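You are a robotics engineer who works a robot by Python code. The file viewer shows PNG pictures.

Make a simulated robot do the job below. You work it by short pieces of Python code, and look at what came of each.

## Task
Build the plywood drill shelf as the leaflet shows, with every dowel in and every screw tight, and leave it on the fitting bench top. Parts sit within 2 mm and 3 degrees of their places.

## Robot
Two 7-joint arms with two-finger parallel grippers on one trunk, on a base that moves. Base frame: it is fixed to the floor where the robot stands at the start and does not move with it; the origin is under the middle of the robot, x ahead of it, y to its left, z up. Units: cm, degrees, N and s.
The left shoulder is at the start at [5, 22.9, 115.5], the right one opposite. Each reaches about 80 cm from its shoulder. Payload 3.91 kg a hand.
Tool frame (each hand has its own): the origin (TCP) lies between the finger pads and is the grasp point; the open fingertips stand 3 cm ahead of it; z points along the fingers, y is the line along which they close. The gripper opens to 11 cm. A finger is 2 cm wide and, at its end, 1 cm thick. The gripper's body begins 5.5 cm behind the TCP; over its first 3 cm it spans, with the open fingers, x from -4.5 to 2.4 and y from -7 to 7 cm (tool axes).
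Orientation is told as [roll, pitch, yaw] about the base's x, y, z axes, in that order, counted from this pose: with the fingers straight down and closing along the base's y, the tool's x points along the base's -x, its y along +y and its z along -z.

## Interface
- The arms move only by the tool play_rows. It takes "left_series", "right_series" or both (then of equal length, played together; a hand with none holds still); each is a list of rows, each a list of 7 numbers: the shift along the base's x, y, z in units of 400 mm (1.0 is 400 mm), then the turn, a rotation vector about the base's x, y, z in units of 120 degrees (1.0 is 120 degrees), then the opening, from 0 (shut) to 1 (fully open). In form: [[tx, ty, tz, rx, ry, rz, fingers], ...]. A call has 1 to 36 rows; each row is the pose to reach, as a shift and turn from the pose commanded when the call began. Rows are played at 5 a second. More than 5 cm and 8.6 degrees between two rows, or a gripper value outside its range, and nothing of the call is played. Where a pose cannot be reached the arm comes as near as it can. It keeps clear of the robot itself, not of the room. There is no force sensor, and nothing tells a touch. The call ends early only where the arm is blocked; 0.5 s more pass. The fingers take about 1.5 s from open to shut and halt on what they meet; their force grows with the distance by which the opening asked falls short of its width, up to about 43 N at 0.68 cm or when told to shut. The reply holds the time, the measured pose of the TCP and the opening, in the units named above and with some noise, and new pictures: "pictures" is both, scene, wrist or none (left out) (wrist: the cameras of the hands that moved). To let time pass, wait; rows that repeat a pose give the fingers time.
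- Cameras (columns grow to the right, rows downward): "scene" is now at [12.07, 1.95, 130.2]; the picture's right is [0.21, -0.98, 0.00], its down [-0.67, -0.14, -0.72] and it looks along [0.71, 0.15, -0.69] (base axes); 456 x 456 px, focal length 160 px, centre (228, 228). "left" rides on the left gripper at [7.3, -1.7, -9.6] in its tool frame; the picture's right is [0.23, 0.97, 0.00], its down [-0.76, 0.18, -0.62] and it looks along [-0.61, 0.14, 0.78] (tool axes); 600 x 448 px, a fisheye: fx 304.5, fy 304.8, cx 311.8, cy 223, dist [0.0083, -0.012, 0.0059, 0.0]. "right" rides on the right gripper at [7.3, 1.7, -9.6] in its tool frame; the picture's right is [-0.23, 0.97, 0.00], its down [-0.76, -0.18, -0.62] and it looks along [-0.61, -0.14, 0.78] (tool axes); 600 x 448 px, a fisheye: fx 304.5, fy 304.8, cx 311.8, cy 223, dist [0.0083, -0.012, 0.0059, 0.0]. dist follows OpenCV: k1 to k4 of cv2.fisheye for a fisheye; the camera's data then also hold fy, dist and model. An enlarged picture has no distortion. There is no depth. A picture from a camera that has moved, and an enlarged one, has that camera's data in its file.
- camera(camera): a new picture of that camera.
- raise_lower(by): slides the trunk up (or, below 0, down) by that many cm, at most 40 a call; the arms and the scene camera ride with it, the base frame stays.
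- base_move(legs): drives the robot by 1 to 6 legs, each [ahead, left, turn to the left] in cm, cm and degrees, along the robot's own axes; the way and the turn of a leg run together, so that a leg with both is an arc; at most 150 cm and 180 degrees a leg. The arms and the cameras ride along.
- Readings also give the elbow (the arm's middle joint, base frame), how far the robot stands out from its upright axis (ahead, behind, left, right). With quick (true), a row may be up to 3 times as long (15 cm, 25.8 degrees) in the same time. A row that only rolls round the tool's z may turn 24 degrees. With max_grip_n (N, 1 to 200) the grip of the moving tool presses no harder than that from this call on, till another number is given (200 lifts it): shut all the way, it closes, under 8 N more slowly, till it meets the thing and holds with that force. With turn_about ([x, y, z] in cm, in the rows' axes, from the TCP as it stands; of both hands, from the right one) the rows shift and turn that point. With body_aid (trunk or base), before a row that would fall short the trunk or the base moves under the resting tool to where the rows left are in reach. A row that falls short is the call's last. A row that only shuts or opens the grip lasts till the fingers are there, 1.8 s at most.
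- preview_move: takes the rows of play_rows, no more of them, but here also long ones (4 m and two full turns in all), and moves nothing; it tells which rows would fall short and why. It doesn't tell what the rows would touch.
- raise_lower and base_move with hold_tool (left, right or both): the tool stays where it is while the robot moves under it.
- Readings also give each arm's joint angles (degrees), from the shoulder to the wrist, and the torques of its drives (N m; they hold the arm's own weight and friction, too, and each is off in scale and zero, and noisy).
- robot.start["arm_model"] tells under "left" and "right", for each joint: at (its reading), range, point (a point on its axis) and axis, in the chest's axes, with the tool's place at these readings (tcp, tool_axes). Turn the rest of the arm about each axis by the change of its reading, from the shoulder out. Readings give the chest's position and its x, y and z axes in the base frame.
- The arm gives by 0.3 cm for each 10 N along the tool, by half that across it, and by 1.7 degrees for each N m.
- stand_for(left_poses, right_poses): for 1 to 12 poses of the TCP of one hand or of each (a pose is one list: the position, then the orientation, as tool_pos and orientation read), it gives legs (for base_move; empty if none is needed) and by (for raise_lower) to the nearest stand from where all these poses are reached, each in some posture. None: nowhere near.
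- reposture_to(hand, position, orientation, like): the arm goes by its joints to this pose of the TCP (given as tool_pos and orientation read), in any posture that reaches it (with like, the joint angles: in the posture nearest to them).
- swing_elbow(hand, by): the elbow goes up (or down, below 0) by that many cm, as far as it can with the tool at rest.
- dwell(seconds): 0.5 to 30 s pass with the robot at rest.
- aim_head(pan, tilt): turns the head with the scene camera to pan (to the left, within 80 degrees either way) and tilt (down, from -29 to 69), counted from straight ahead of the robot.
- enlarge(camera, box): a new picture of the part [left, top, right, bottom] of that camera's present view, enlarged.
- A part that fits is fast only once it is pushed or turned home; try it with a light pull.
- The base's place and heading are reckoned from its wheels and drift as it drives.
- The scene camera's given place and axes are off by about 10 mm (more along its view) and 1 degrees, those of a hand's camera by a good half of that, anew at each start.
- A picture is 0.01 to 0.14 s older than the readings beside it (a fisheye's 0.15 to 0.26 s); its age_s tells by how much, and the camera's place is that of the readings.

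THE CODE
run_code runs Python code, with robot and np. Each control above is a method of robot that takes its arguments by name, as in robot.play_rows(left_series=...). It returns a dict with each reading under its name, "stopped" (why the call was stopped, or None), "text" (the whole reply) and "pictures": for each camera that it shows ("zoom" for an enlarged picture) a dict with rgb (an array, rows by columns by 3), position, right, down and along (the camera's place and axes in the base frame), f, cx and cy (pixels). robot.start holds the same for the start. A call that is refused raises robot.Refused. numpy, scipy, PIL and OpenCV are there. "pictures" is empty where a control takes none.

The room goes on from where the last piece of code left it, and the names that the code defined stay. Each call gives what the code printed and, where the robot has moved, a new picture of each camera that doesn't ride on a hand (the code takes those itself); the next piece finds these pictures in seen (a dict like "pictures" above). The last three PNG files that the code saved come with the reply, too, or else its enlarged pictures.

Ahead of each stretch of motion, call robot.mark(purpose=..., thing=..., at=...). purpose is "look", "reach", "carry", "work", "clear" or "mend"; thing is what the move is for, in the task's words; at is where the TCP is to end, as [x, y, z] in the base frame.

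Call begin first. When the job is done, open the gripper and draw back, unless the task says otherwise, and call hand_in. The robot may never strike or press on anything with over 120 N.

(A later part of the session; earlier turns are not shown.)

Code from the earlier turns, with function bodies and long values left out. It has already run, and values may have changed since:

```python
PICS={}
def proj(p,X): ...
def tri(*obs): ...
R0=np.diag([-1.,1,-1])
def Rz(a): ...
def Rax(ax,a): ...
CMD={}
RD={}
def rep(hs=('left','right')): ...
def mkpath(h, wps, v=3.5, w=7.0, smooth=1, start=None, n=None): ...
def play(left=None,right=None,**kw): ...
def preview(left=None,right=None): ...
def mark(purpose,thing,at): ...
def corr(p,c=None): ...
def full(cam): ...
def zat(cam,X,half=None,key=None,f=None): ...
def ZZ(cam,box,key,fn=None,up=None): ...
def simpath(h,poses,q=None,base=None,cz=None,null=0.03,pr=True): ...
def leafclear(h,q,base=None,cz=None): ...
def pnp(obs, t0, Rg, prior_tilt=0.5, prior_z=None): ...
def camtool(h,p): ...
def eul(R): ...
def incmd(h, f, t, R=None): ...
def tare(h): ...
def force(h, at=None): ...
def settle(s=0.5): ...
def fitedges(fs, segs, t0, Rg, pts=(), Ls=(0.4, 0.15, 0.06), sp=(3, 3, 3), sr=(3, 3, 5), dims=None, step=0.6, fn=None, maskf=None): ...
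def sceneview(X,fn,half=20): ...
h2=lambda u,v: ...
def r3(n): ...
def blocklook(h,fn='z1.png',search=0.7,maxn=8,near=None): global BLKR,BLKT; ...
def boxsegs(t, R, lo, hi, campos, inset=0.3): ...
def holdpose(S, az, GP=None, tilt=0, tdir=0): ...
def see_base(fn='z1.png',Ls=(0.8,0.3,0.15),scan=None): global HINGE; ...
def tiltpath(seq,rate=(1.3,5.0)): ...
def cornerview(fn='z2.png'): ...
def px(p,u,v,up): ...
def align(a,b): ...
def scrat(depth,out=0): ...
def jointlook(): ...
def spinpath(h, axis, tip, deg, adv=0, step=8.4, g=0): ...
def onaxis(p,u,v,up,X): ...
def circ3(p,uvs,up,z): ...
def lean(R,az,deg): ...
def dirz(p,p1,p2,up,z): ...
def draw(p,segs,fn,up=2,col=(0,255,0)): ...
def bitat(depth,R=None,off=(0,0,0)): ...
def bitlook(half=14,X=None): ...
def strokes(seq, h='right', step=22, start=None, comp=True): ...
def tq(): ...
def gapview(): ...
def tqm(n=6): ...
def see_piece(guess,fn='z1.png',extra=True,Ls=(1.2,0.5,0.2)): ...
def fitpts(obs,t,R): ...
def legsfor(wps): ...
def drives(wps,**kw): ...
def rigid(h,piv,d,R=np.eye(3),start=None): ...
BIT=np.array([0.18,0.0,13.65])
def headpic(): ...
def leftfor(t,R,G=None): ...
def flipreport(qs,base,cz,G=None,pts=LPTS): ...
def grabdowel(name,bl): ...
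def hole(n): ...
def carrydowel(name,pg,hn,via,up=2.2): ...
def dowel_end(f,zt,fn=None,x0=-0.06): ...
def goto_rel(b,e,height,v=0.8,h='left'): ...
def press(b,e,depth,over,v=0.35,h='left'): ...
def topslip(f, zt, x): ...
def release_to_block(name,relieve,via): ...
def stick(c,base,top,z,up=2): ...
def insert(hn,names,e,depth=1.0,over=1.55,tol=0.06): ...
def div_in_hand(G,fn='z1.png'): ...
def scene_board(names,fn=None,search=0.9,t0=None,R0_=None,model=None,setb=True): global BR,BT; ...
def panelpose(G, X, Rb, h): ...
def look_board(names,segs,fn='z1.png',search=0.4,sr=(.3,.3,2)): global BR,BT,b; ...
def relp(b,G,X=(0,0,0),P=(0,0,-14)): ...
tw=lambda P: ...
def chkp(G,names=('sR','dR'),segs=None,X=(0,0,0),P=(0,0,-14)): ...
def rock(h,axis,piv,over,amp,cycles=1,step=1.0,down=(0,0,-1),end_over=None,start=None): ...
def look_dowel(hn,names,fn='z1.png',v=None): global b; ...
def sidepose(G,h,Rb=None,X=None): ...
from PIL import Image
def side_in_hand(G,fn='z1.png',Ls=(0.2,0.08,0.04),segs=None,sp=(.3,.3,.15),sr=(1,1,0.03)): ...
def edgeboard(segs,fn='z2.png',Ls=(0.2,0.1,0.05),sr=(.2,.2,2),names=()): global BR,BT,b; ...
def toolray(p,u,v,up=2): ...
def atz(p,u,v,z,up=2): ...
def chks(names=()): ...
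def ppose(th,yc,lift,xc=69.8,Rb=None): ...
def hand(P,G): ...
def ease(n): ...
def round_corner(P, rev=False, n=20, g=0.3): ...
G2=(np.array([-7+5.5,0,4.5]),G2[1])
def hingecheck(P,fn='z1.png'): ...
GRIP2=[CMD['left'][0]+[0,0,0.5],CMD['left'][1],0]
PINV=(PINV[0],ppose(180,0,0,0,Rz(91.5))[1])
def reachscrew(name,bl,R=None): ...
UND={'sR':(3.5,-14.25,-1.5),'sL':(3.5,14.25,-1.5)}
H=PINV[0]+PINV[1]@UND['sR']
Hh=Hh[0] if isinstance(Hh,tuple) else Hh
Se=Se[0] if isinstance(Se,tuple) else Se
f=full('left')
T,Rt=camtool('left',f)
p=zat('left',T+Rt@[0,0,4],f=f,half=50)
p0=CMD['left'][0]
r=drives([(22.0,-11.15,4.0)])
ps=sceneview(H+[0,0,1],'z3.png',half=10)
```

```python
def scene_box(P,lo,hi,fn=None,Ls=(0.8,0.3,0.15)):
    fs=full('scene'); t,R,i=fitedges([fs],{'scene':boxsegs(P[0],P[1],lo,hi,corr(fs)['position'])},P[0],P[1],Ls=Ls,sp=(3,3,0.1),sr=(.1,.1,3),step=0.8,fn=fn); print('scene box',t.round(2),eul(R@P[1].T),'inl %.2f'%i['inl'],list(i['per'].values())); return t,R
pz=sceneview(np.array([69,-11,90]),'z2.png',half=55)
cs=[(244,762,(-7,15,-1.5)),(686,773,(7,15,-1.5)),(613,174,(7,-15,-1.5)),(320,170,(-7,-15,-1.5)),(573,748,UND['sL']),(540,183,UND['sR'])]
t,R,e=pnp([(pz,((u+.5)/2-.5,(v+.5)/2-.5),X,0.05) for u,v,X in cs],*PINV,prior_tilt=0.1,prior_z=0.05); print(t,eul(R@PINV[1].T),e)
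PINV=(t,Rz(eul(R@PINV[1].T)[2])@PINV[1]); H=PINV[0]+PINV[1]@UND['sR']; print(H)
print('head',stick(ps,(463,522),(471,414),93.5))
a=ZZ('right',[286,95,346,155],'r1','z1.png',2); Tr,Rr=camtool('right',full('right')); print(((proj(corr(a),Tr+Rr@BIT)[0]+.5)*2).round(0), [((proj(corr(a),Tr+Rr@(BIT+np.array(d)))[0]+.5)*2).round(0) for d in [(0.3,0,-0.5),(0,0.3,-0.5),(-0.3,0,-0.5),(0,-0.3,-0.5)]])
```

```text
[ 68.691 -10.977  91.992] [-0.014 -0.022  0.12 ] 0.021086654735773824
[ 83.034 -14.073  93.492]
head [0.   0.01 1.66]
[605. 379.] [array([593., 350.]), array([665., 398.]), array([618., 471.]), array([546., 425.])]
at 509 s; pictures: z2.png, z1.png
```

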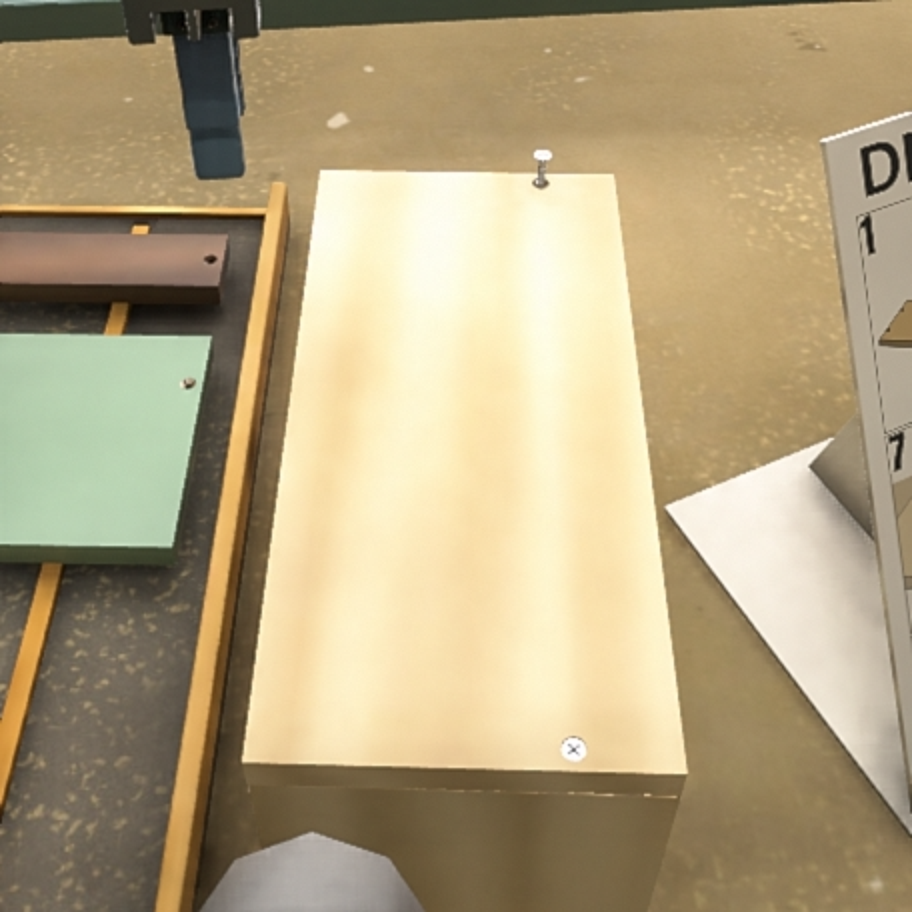

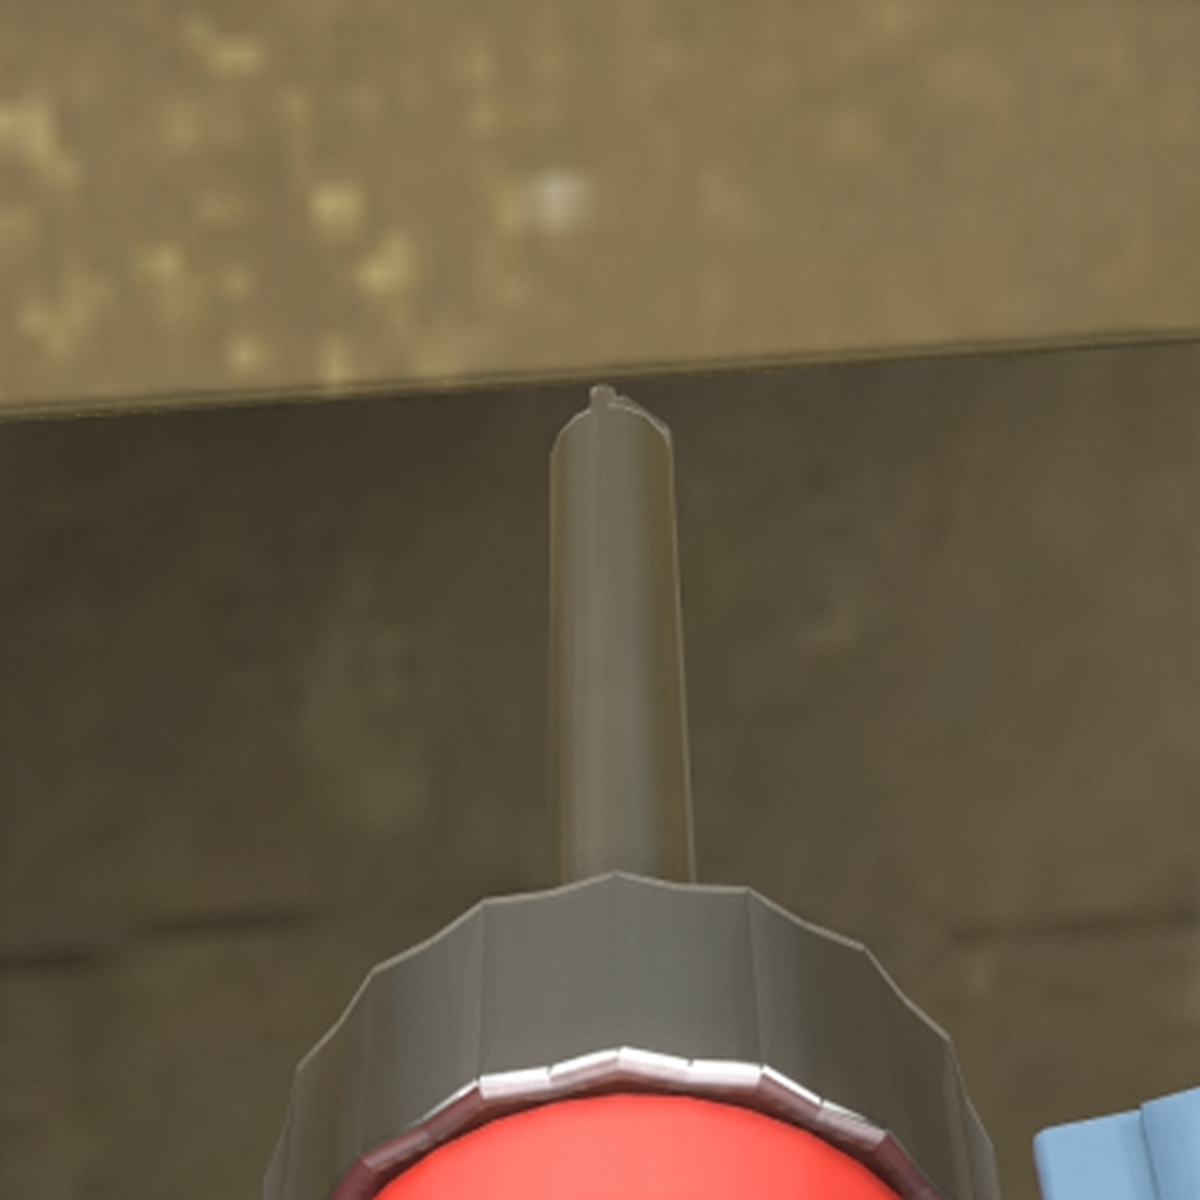

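```python
G2=(np.array([-7+5.3,0,4.5]),G2[1]); Pg,Rg=hand(PINV,G2); Pg=Pg+[0,0,0.1]; print(Pg)
HEAD=H+[0,0,1.66]; NRM=np.array([0,0,1.]); Re=Rz(-91)@R0
pl=mkpath('left',[(Pg+[4,15,8],Rax([1,0,0],45)@Rg,0.35),(Pg+[0,11.5,1.2],Rg,0.35,3.0)],v=3.5,w=7.5)
hv=HEAD+[0,0,1.0]-Re@BIT
pr=mkpath('right',[(np.array([64,-18.5,113.5]),Rz(-125)@R0,0),(hv+[-3,-0.7,1.0],Re,0),(hv,Re,0,1.8)],v=4.0,w=7)
print(len(pl),len(pr)); pl=mkpath('left',[(Pg+[4,15,8],Rax([1,0,0],45)@Rg,0.35),(Pg+[0,11.5,1.2],Rg,0.35,3.0)],v=3.5,w=7.5,n=max(len(pr),len(pl)))
o=simpath('right',pr[::3]); print([round(leafclear('right',x[0]),1) for x in o]); o=simpath('left',pl[::3]); tx=preview(pl,pr); print(tx)
```

```text
[68.643 -9.278 87.592]
14 15
right [ 58.9 -44.  113.9] [118.  79. -93. 126. -82. 107.  28.] e 0.00 0.0 elbow [ 38. -63. 123.]
right [ 61.2 -32.6 113.7] [113.  59. -91. 121. -76. 101.  30.] e 0.00 0.0 elbow [ 47. -58. 127.]
right [ 63.5 -21.1 113.5] [112.  37. -92. 108. -71.  95.  24.] e 0.00 0.0 elbow [ 54. -49. 129.]
right [ 71.5 -16.8 112.2] [108.  25. -95.  86. -73.  94.  -6.] e 0.00 0.0 elbow [ 57. -43. 129.]
right [ 80.6 -14.8 110.6] [104.  10. -97.  54. -77.  95. -41.] e 0.00 0.0 elbow [ 59. -36. 127.]
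[np.float64(29.2), np.float64(23.9), np.float64(20.9), np.float64(18.6), np.float64(19.6)]
left [ 78.4   0.2 101.2] [  79.   14.  -69.   64.   74. -100.  141.] e 0.00 0.0 elbow [ 55.  20. 115.]
left [75.8  2.7 98.7] [ 69.  29. -63.  78.  84. -87. 135.] e 0.00 0.0 elbow [ 51.  27. 111.]
left [73.1  5.2 96.1] [ 56.  39. -54.  83.  97. -76. 120.] e 0.00 0.0 elbow [ 46.  31. 107.]
left [71.2  4.5 93.2] [ 42.  38. -44.  81. 110. -71. 105.] e 0.00 0.0 elbow [ 42.  31. 102.]
left [69.5  3.  90.3] [ 29.  29. -32.  72. 119. -75.  89.] e 0.00 0.0 elbow [40. 27. 97.]
every row is in reach
at 509 s; pictures: scene
```

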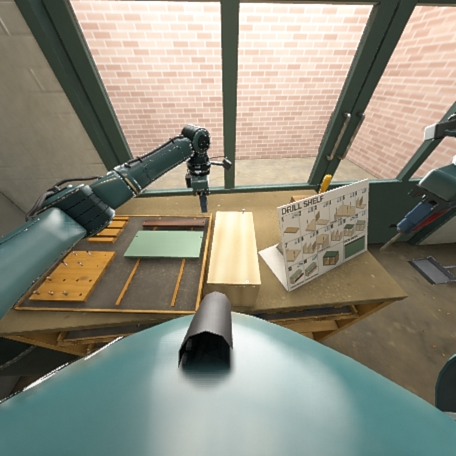

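```python
mark('reach','screw (with the screwdriver), shelf held by the left',hv); play(pl,pr); settle(); rep()
f=full('left'); T,Rt=camtool('left',f)
sg={'left':[((-7,-12,0),(-7,12,0)),((-7,-12,-1.5),(-7,12,-1.5)),((-7+.03,0.72,0.5),(-7+.03,0.72,9)),((-7+.03,-0.72,0.5),(-7+.03,-0.72,9)),((-7,13.53,0.5),(-7,13.53,13)),((-7,-13.53,0.5),(-7,-13.53,13)),((7,-12,-1.5),(7,12,-1.5))]}
t,R,i=fitedges([f],sg,*PINV,Ls=(0.5,0.2,0.08),sr=(.3,.3,2),step=0.7,fn='z3.png'); print(t,eul(R@PINV[1].T),i['inl'],list(i['per'].values()))
PL=incmd('left',f,t,R); print(PL[0],eul(PL[1]@PINV[1].T))
a,c=bitlook(half=10,X=HEAD+[0,0,0.5])
```

```text
t 512.6 stopped None base [22.17, -11.36, 3.9] chest z 119.85
left [68.46  2.32 88.83] [0.9, 89.8, 92.8] w 3.8 err [-0.18  0.1   0.04] [0.2  0.01 0.28] 
    q [25.1, 23.5, -25.8, 65.8, 122.1, -80.4, 82.1] elbow [38.54, 24.44, 94.73]
right [ 82.97 -14.29 109.78] [-0.1, 0.2, -90.9] w 2.67 err [-0.06 -0.04 -0.02] [0.2 0.1 0.1] 
    q [103.3, 4.7, -101.2, 42.3, -73.5, 93.0, -48.5] elbow [58.94, -32.34, 126.68]
[ 68.611 -11.198  92.131] [-0.051 -0.103  0.278] 0.91875 [(34, 0.004), (34, -0.003), (12, -0.014), (12, 0.049), (17, 0.001), (17, -0.001), (34, 0.001)]
[ 68.575 -11.114  92.198] [-0.21  -0.032 -0.102]
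at 513 s; pictures: scene, z3.png, z1.png, z2.png
```

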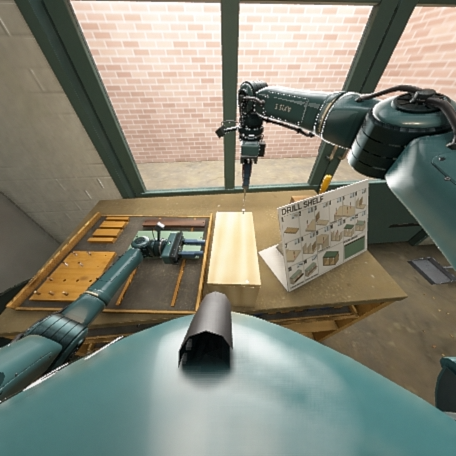

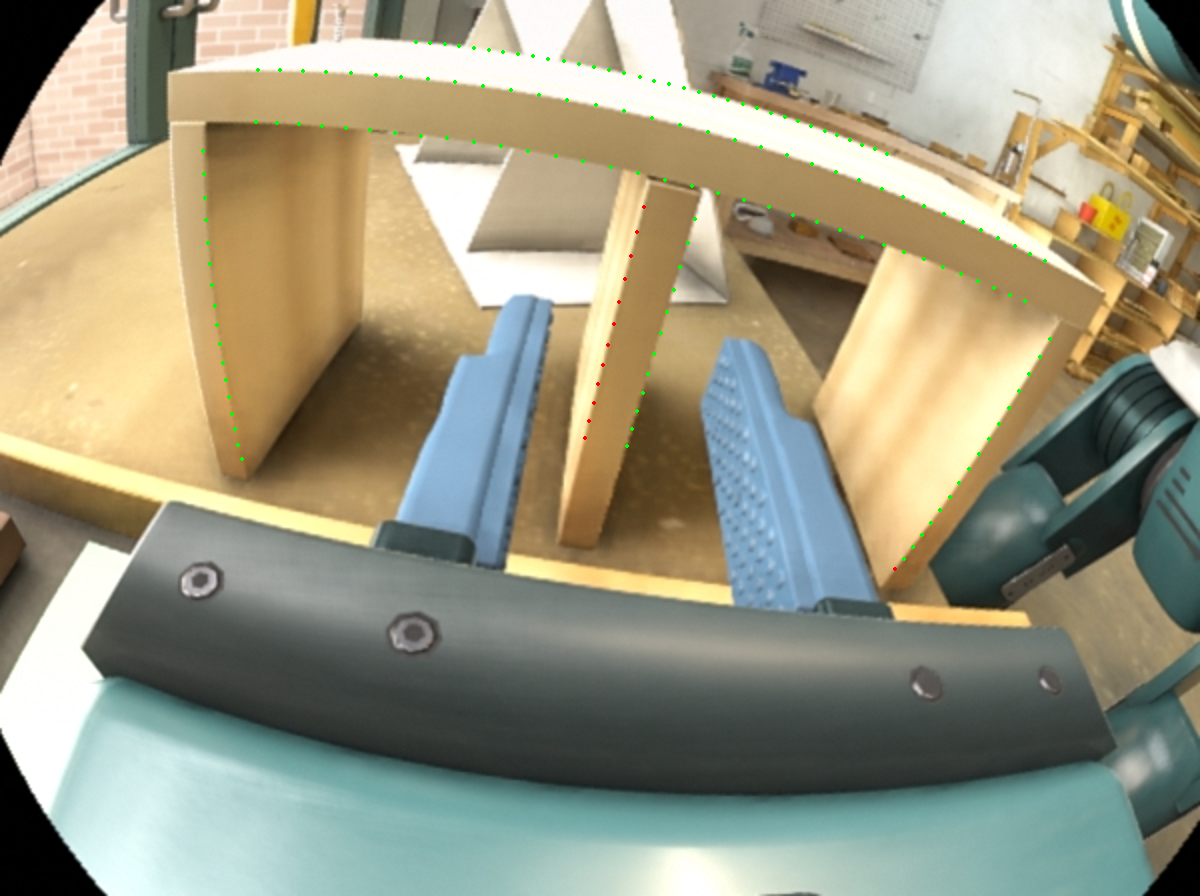

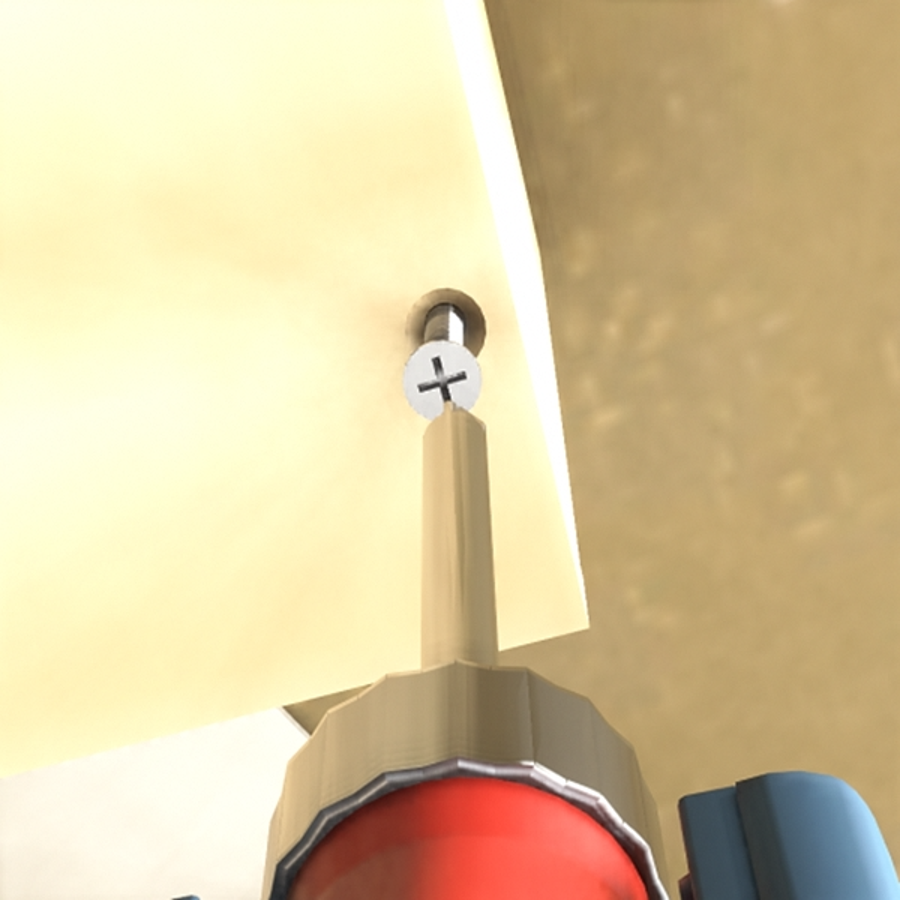

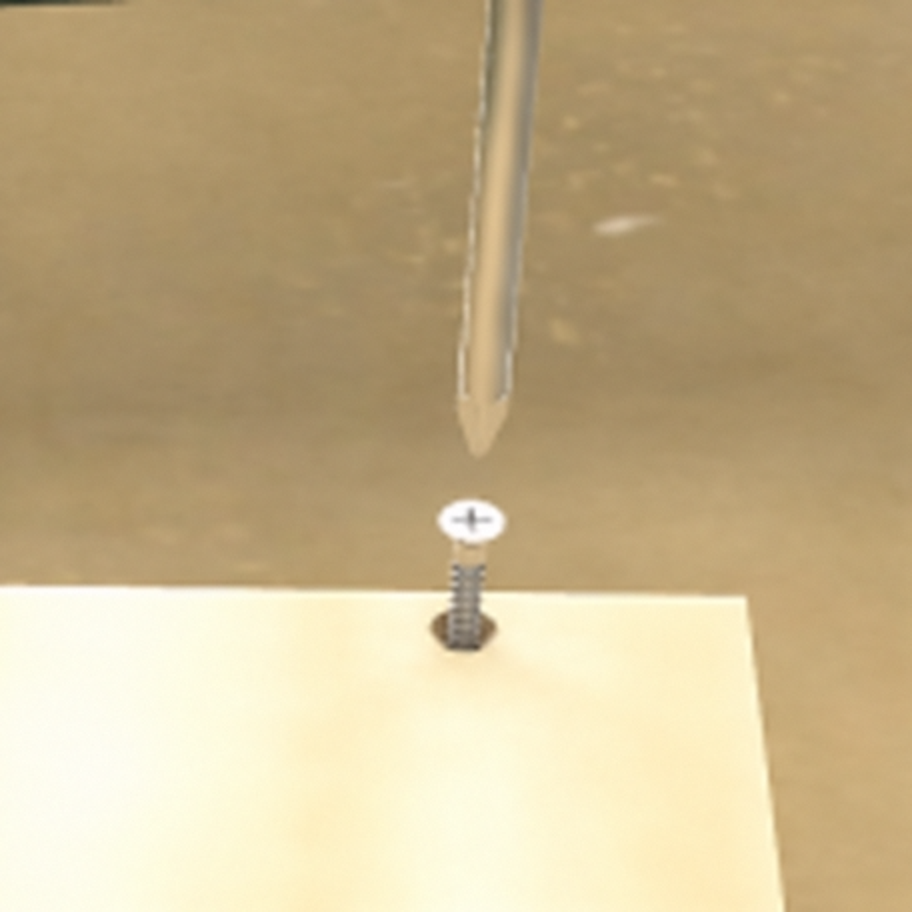

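```python
f=full('left'); ims=[]
for X in [(-7,-14.25,0),(-7,0,0),(-7,14.25,0),(-7,-14.25,14),(-7,0,14),(-7,14.25,14)]:
    p_=zat('left',t+R@np.array(X,float),half=30,f=f); ims.append(p_['rgb']); P_=PICS.get('tmp') if isinstance(PICS,dict) else None
    if X==(-7,0,0): pdv=p_
Image.fromarray(np.vstack([np.hstack(ims[:3]),np.hstack(ims[3:])])).save('z1.png')
print([((proj(corr(pdv),t+R@np.array([-7,0,z]))[0])).round(1) for z in (-1.5,0,0.1,0.2)])
```

```text
[array([359.4,  63.8]), array([288.7, 321.8]), array([284.3, 337.8]), array([279.9, 353.7])]
at 513 s; pictures: z1.png
```

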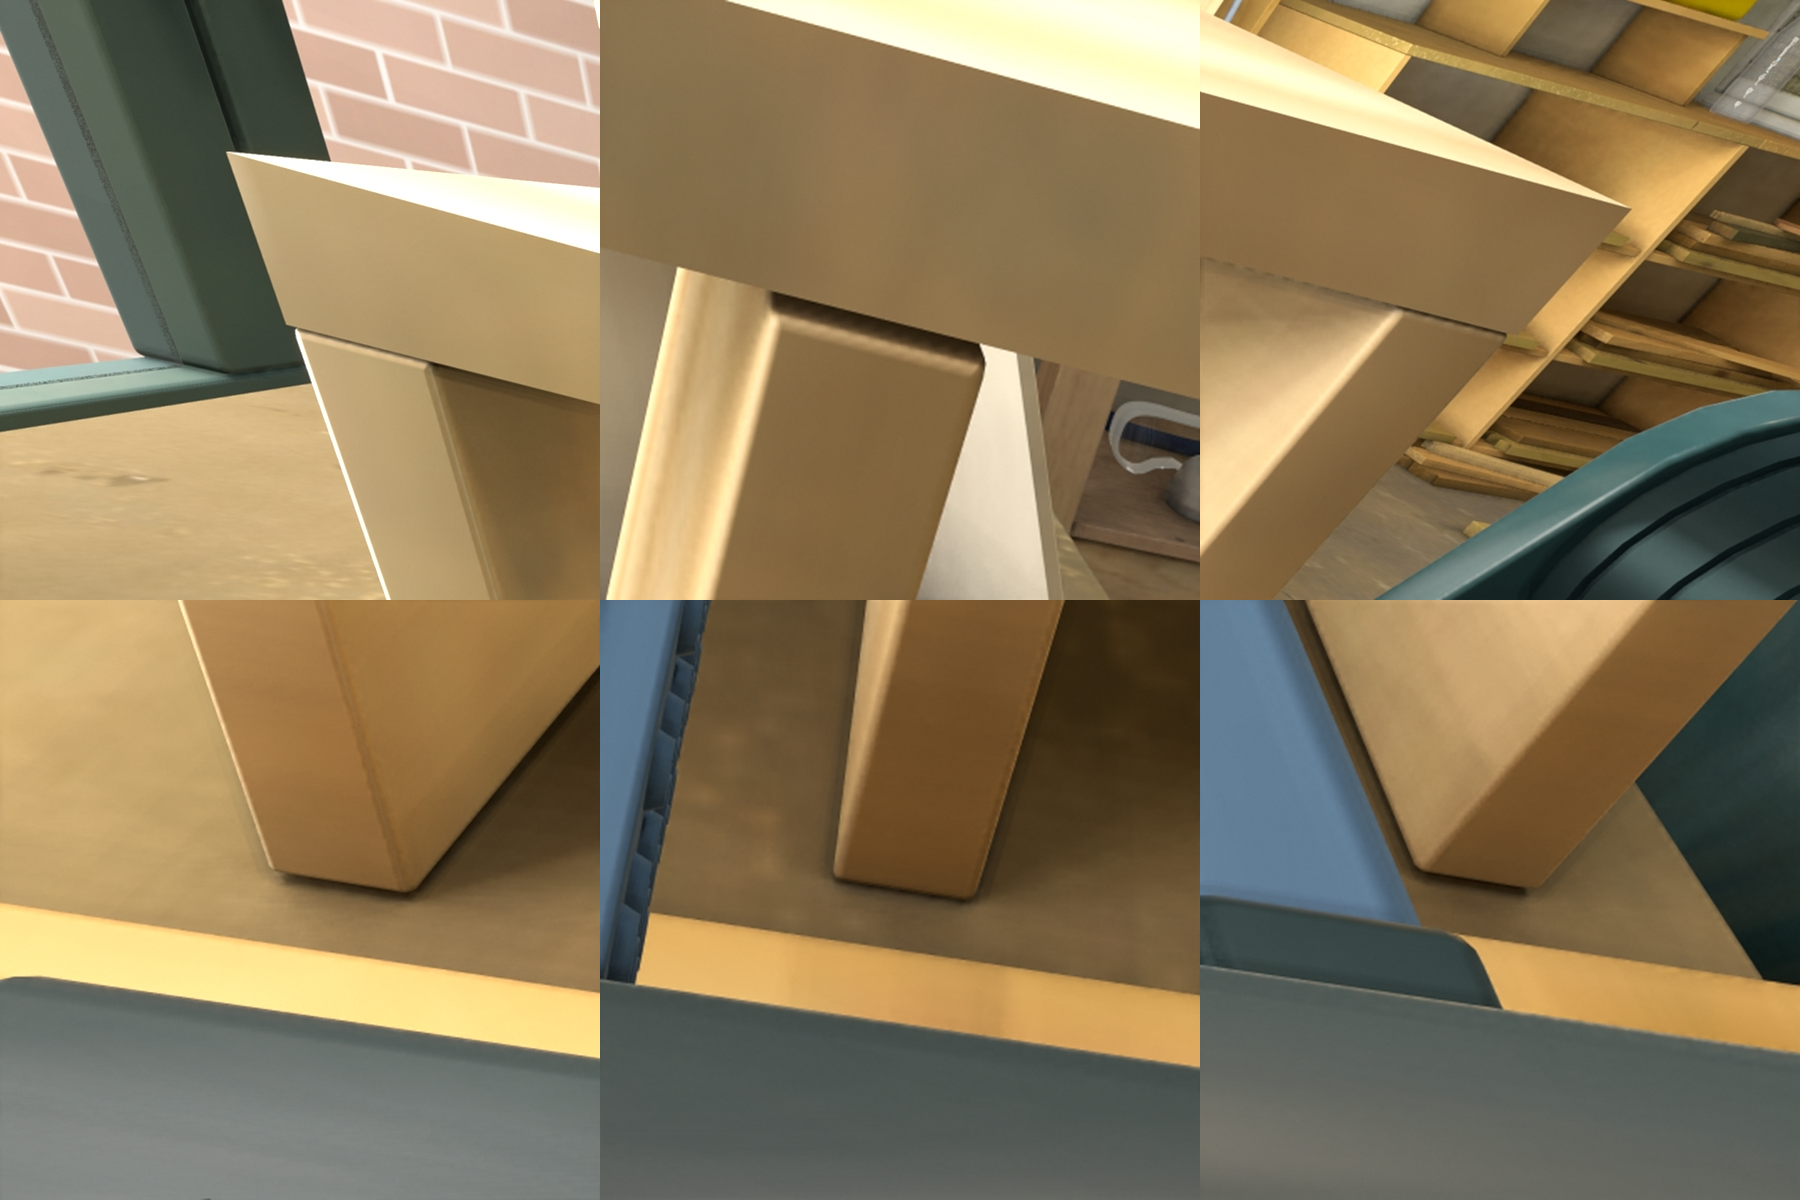

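```python
Pg,Rg=hand((PL[0]+[0,0,-0.1],Rz(0.1)@PINV[1]),G2); print(Pg)
mark('reach','shelf (hold it for the screw)',Pg); tare('left')
pl=mkpath('left',[(Pg+[0,3,0.1],Rg,0.27,3.0),(Pg,Rg,0.22,1.2)]); play(left=pl); settle()
f=full('left'); T,Rt=camtool('left',f); p_=ZZ('left',[310,170,450,310],'t','z1.png',1.5)
print([((proj(corr(p_),T+Rt@np.array(v))[0]+.5)*1.5).round(0) for v in [(3.5,-0.72,-5.3),(3.5,0.78,-5.3)]])
sg2={'left':[((-7,-5,0),(-7,5,0)),((-7,-5,-1.5),(-7,5,-1.5)),((7,-12,-1.5),(7,12,-1.5)),((7,13.53,8),(7,13.53,13.5)),((7,-13.53,8),(7,-13.53,13.5)),((6.5,-13.53,14),(2,-13.53,14)),((6.5,13.53,14),(2,13.53,14))]}
t,R,i=fitedges([f],sg2,t,R,Ls=(0.4,0.2,0.08),sr=(.3,.3,2),step=0.5,fn='z3.png'); print(i['inl'],list(i['per'].values())); print('TCP in piece',R.T@(T-t),eul((R.T@Rt)@G2[1].T))
```

```text
[68.524 -9.415 87.598]
[array([103., 445.]), array([583., 528.])]
1.0 [(20, 0.004), (19, -0.006), (48, -0.0), (11, -0.0), (11, -0.003), (9, -0.009), (9, 0.009)]
TCP in piece [-1.744 -0.069  4.551] [ 0.069  0.179 -0.256]
at 515 s; pictures: scene, z1.png, z3.png
```

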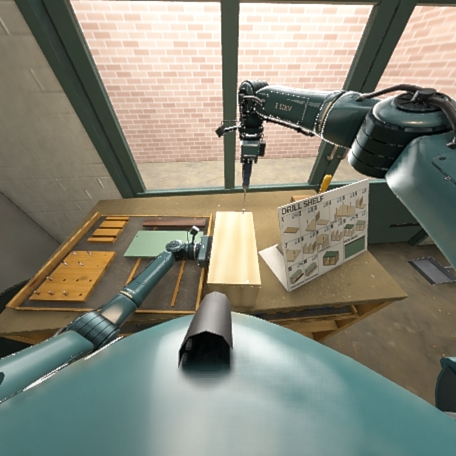

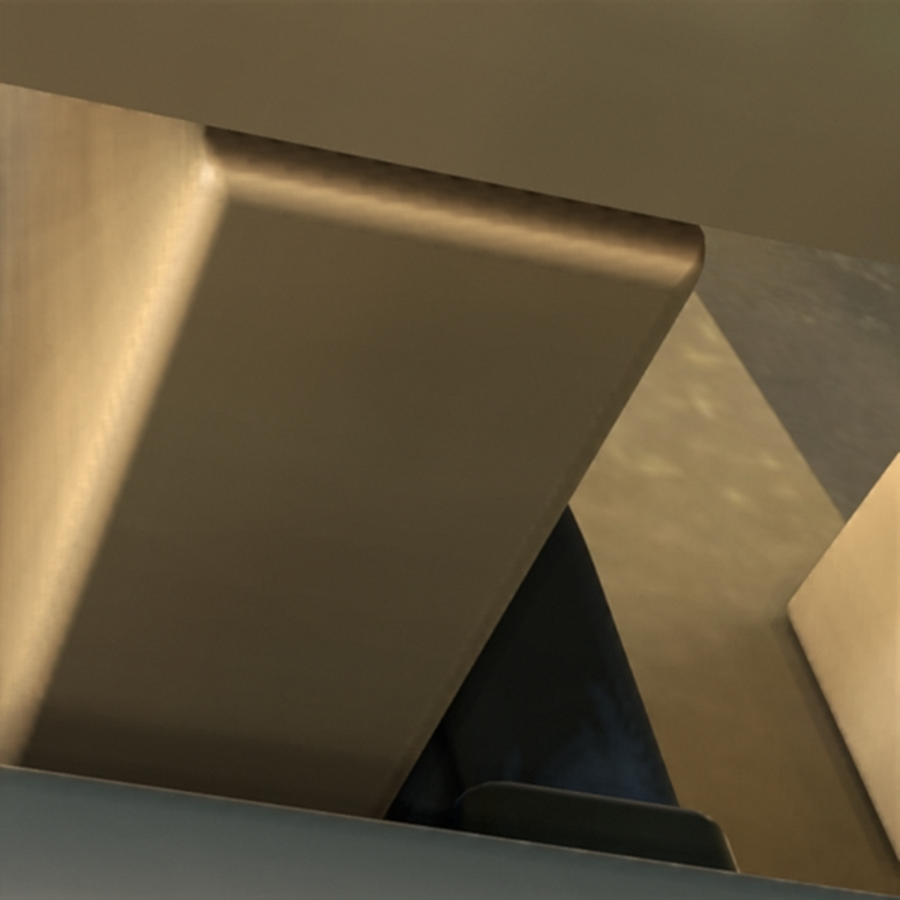

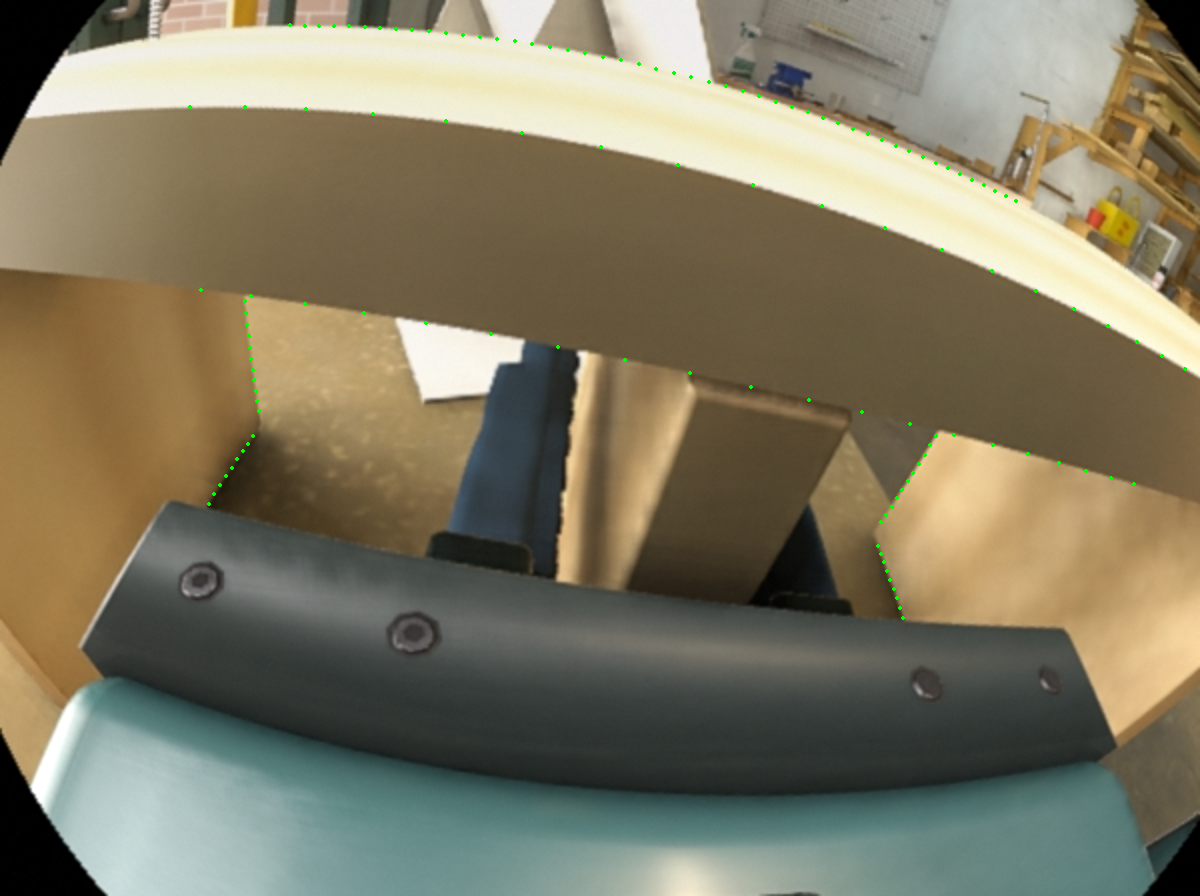

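```python
p0,Rc,_=CMD['left']; play(left=[[p0+[-0.04,0,0],Rc,0.0]]*3); settle(); print(RD['left_width'],force('left')); tare('left'); tare('right')
a,c=bitlook(half=10,X=HEAD+[0,0,0.5])
```

```text
1.5 [ 1.449 -6.422 -0.443]
at 516 s; pictures: scene, z1.png, z2.png
```

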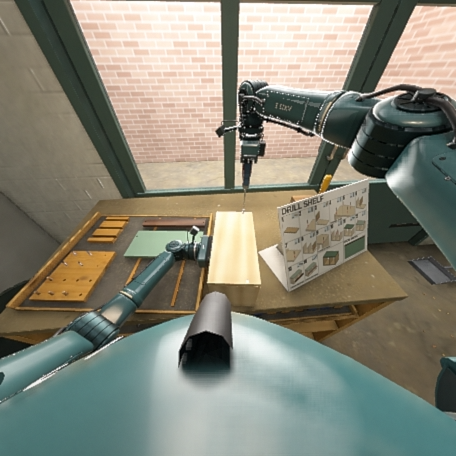

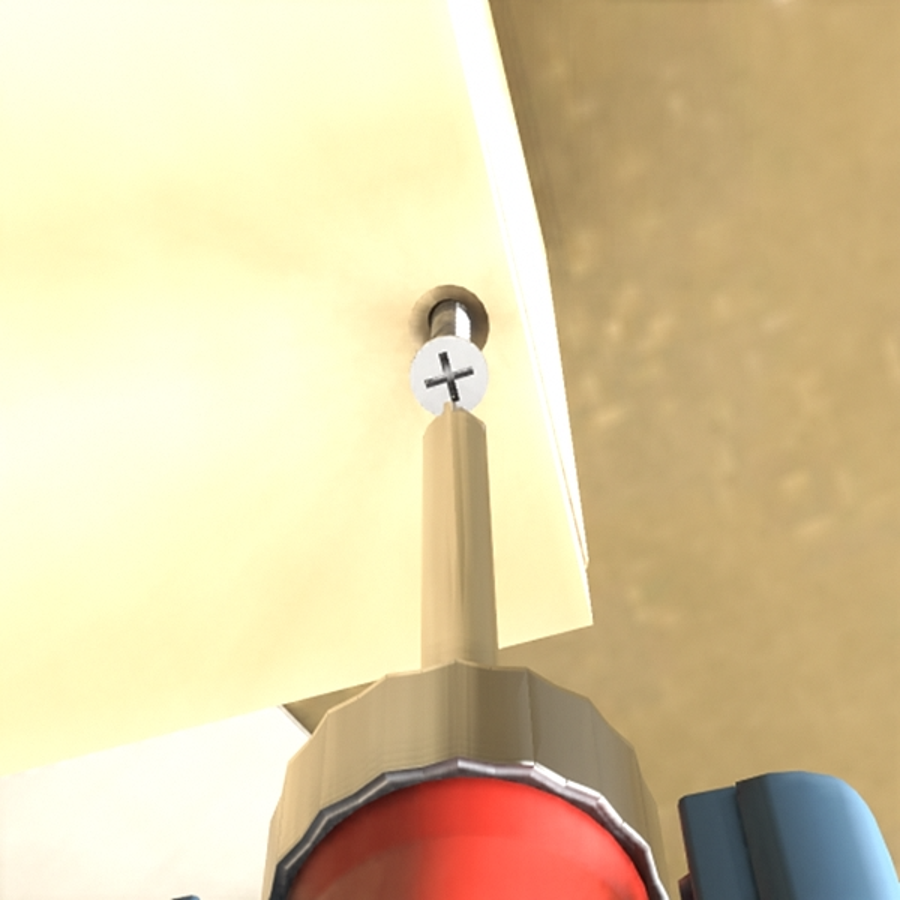

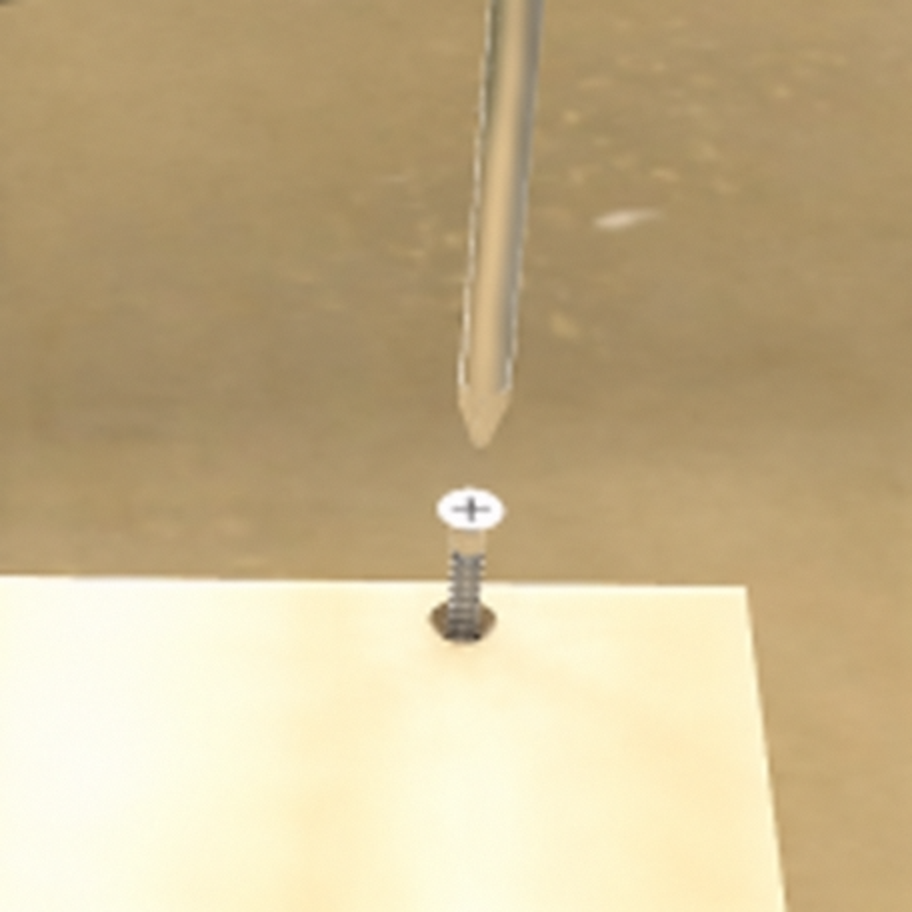

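```python
Hd,e1=tri(px(a,449,377,1.5),px(c,470,509,2)); Bt,e2=tri(px(a,454,416,1.5),px(c,480,447,2)); Tr,Rr=camtool('right',full('right'))
print(Hd,e1,Bt,e2,'bit in tool',Rr.T@(Bt-Tr),'d',Hd-Bt)
d=Hd-Bt; p0=CMD['right'][0]
mark('work','screw',p0+d+[0,0,-2])
play(right=mkpath('right',[(p0+d+[0,0,0.2],None,None,0.35),(p0+d+[0,0,-0.45],None,None,0.25)])); settle(); tq()
a,c=bitlook(half=10,X=HEAD+[0,0,0.0])
```

```text
[ 83.001 -14.117  95.212] [0.009, 0.009] [ 83.022 -14.194  96.132] [0.026, 0.026] bit in tool [ 0.029 -0.009 13.667] d [-0.021  0.077 -0.921]
J7 -48 tq7 -0.03 z 108.45 Fr [-0.2 -0.3 -2. ] Fl [-2.4  0.8  0.8] yaw err -0.1
at 518 s; pictures: scene, z1.png, z2.png
```

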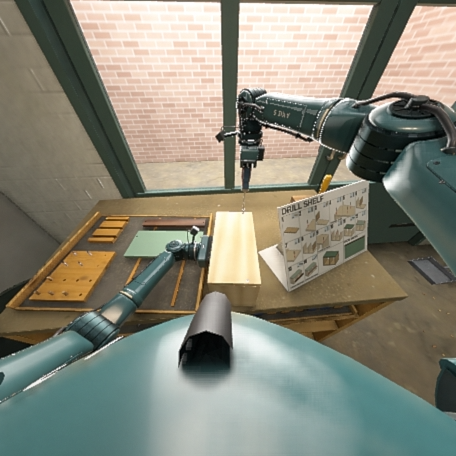

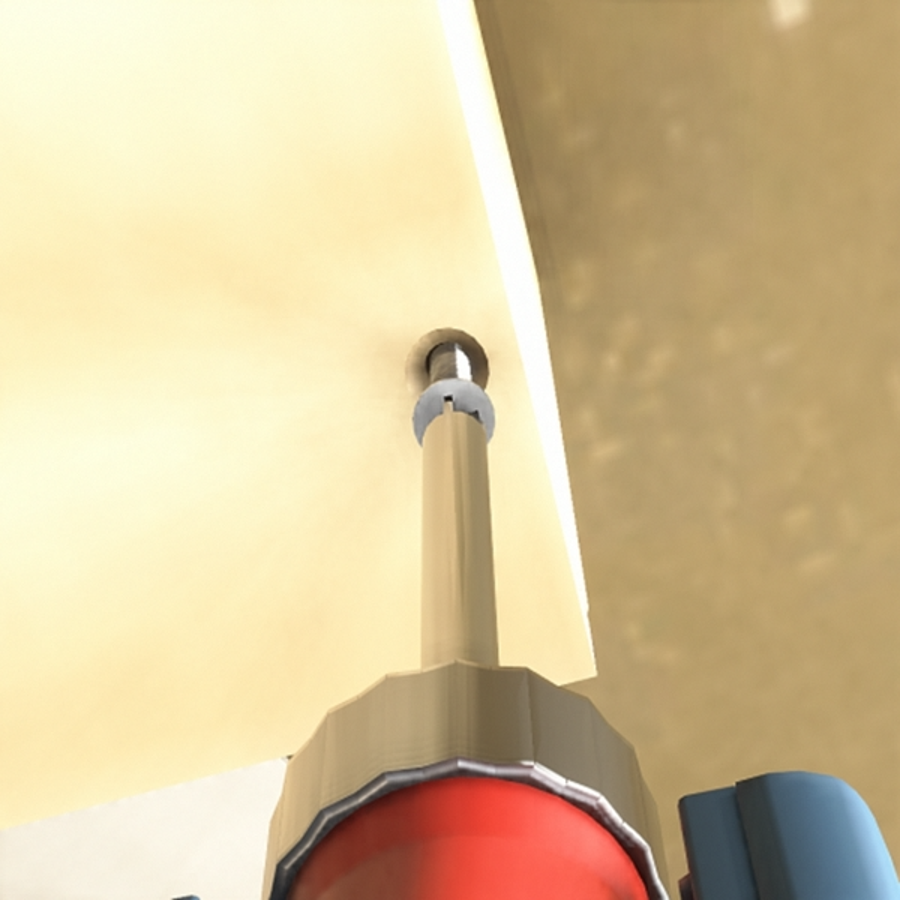

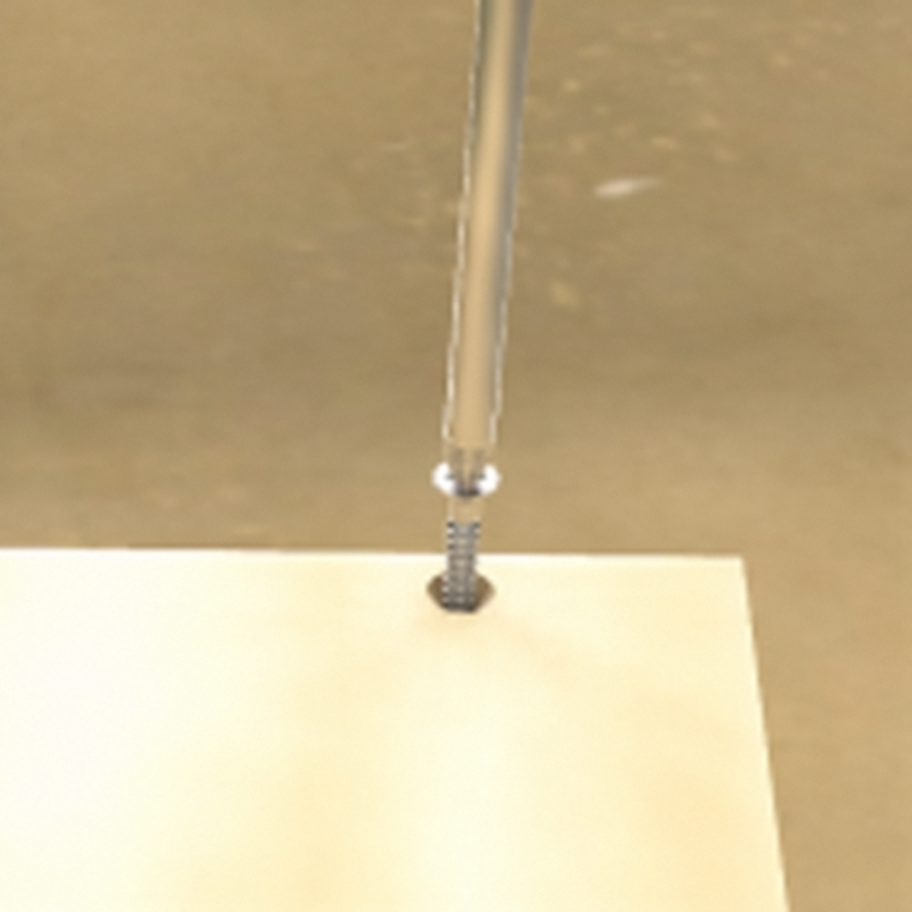

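```python
BIT=np.array([0.04,0,13.66])
play(right=strokes([(0,0.7),(188,0.12)],step=23.9)); settle(); tq()
a,c=bitlook(half=10,X=HEAD+[0,0,0.0])
```

```text
J7 137 tq7 0.12 z 108.37 Fr [  1.4  -0.7 -12.9] Fl [-3.8  1.2  2.2] yaw err -0.2
at 521 s; pictures: scene, z1.png, z2.png
```

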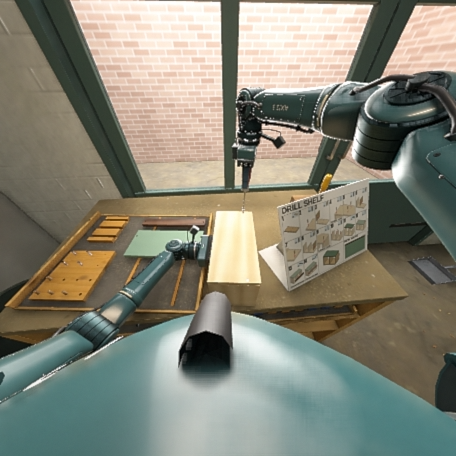

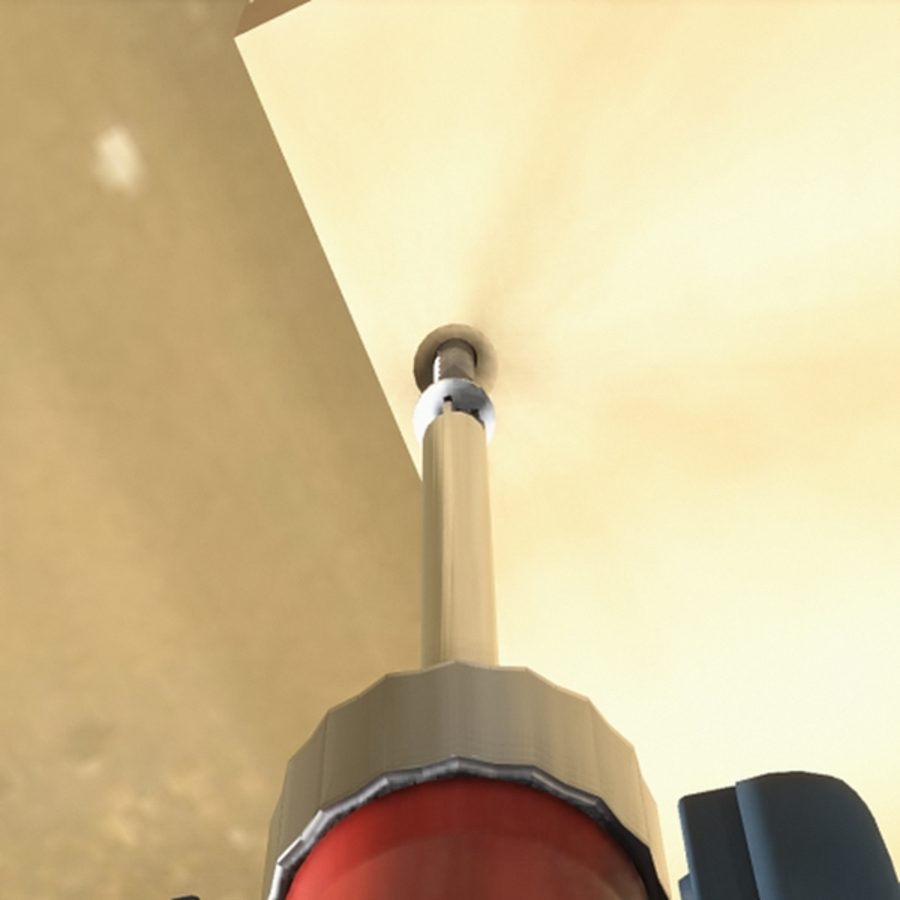

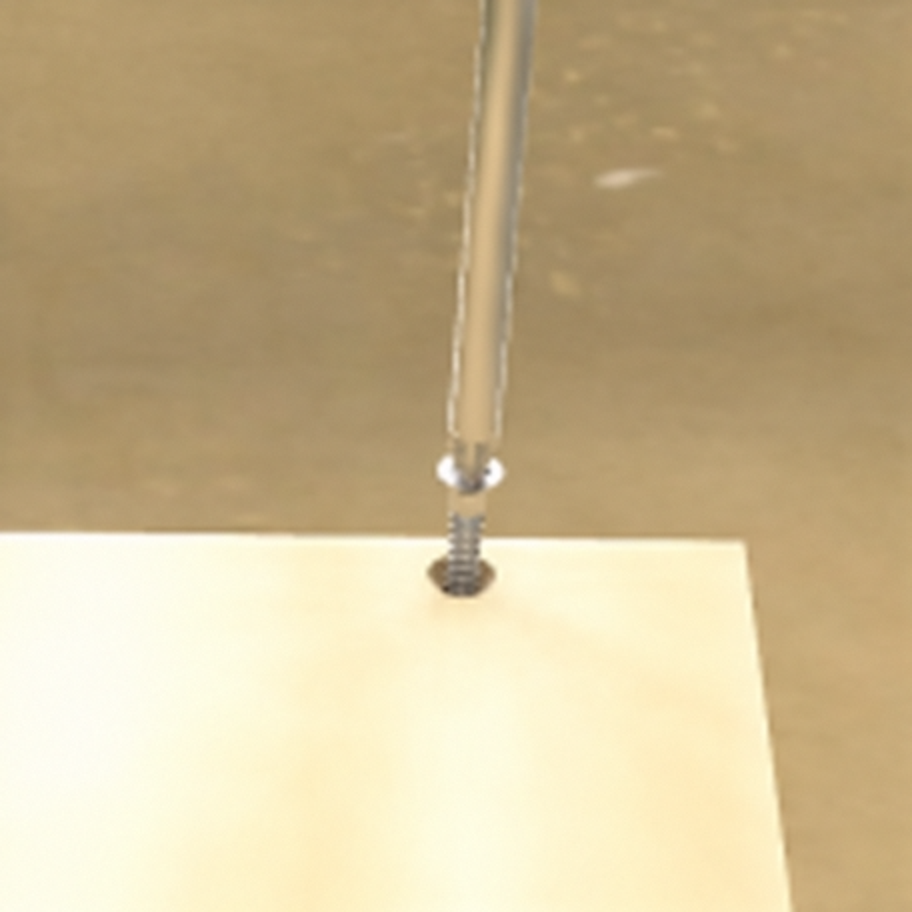

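```python
def ratchet(n,adv=0.143,lim=0.5,deg=286):
    for k in range(n):
        r=play(right=strokes([(-deg,0),(deg,adv)],step=23.9)); tq()
        if r['stopped'] or RD['right_joint torques'][6]>lim: break
ratchet(5)
a,c=bitlook(half=10,X=HEAD+[0,0,-0.5])
```

```text
J7 138 tq7 0.24 z 108.25 Fr [  2.3  -0.3 -13.2] Fl [-3.9  1.2  1.9] yaw err -0.3
J7 138 tq7 0.24 z 108.01 Fr [  3.   -0.1 -13.3] Fl [-4.9  0.9  2.4] yaw err -0.6
J7 137 tq7 0.27 z 107.93 Fr [  2.9   0.1 -13.3] Fl [-4.4  0.8  2.9] yaw err -0.7
J7 138 tq7 0.3 z 107.86 Fr [  2.4   0.4 -13.2] Fl [-4.6  1.4  2.8] yaw err -0.2
J7 138 tq7 0.27 z 107.63 Fr [  1.9  -0.6 -13.5] Fl [-3.9  0.9  3.1] yaw err -0.6
at 547 s; pictures: scene, z1.png, z2.png
```

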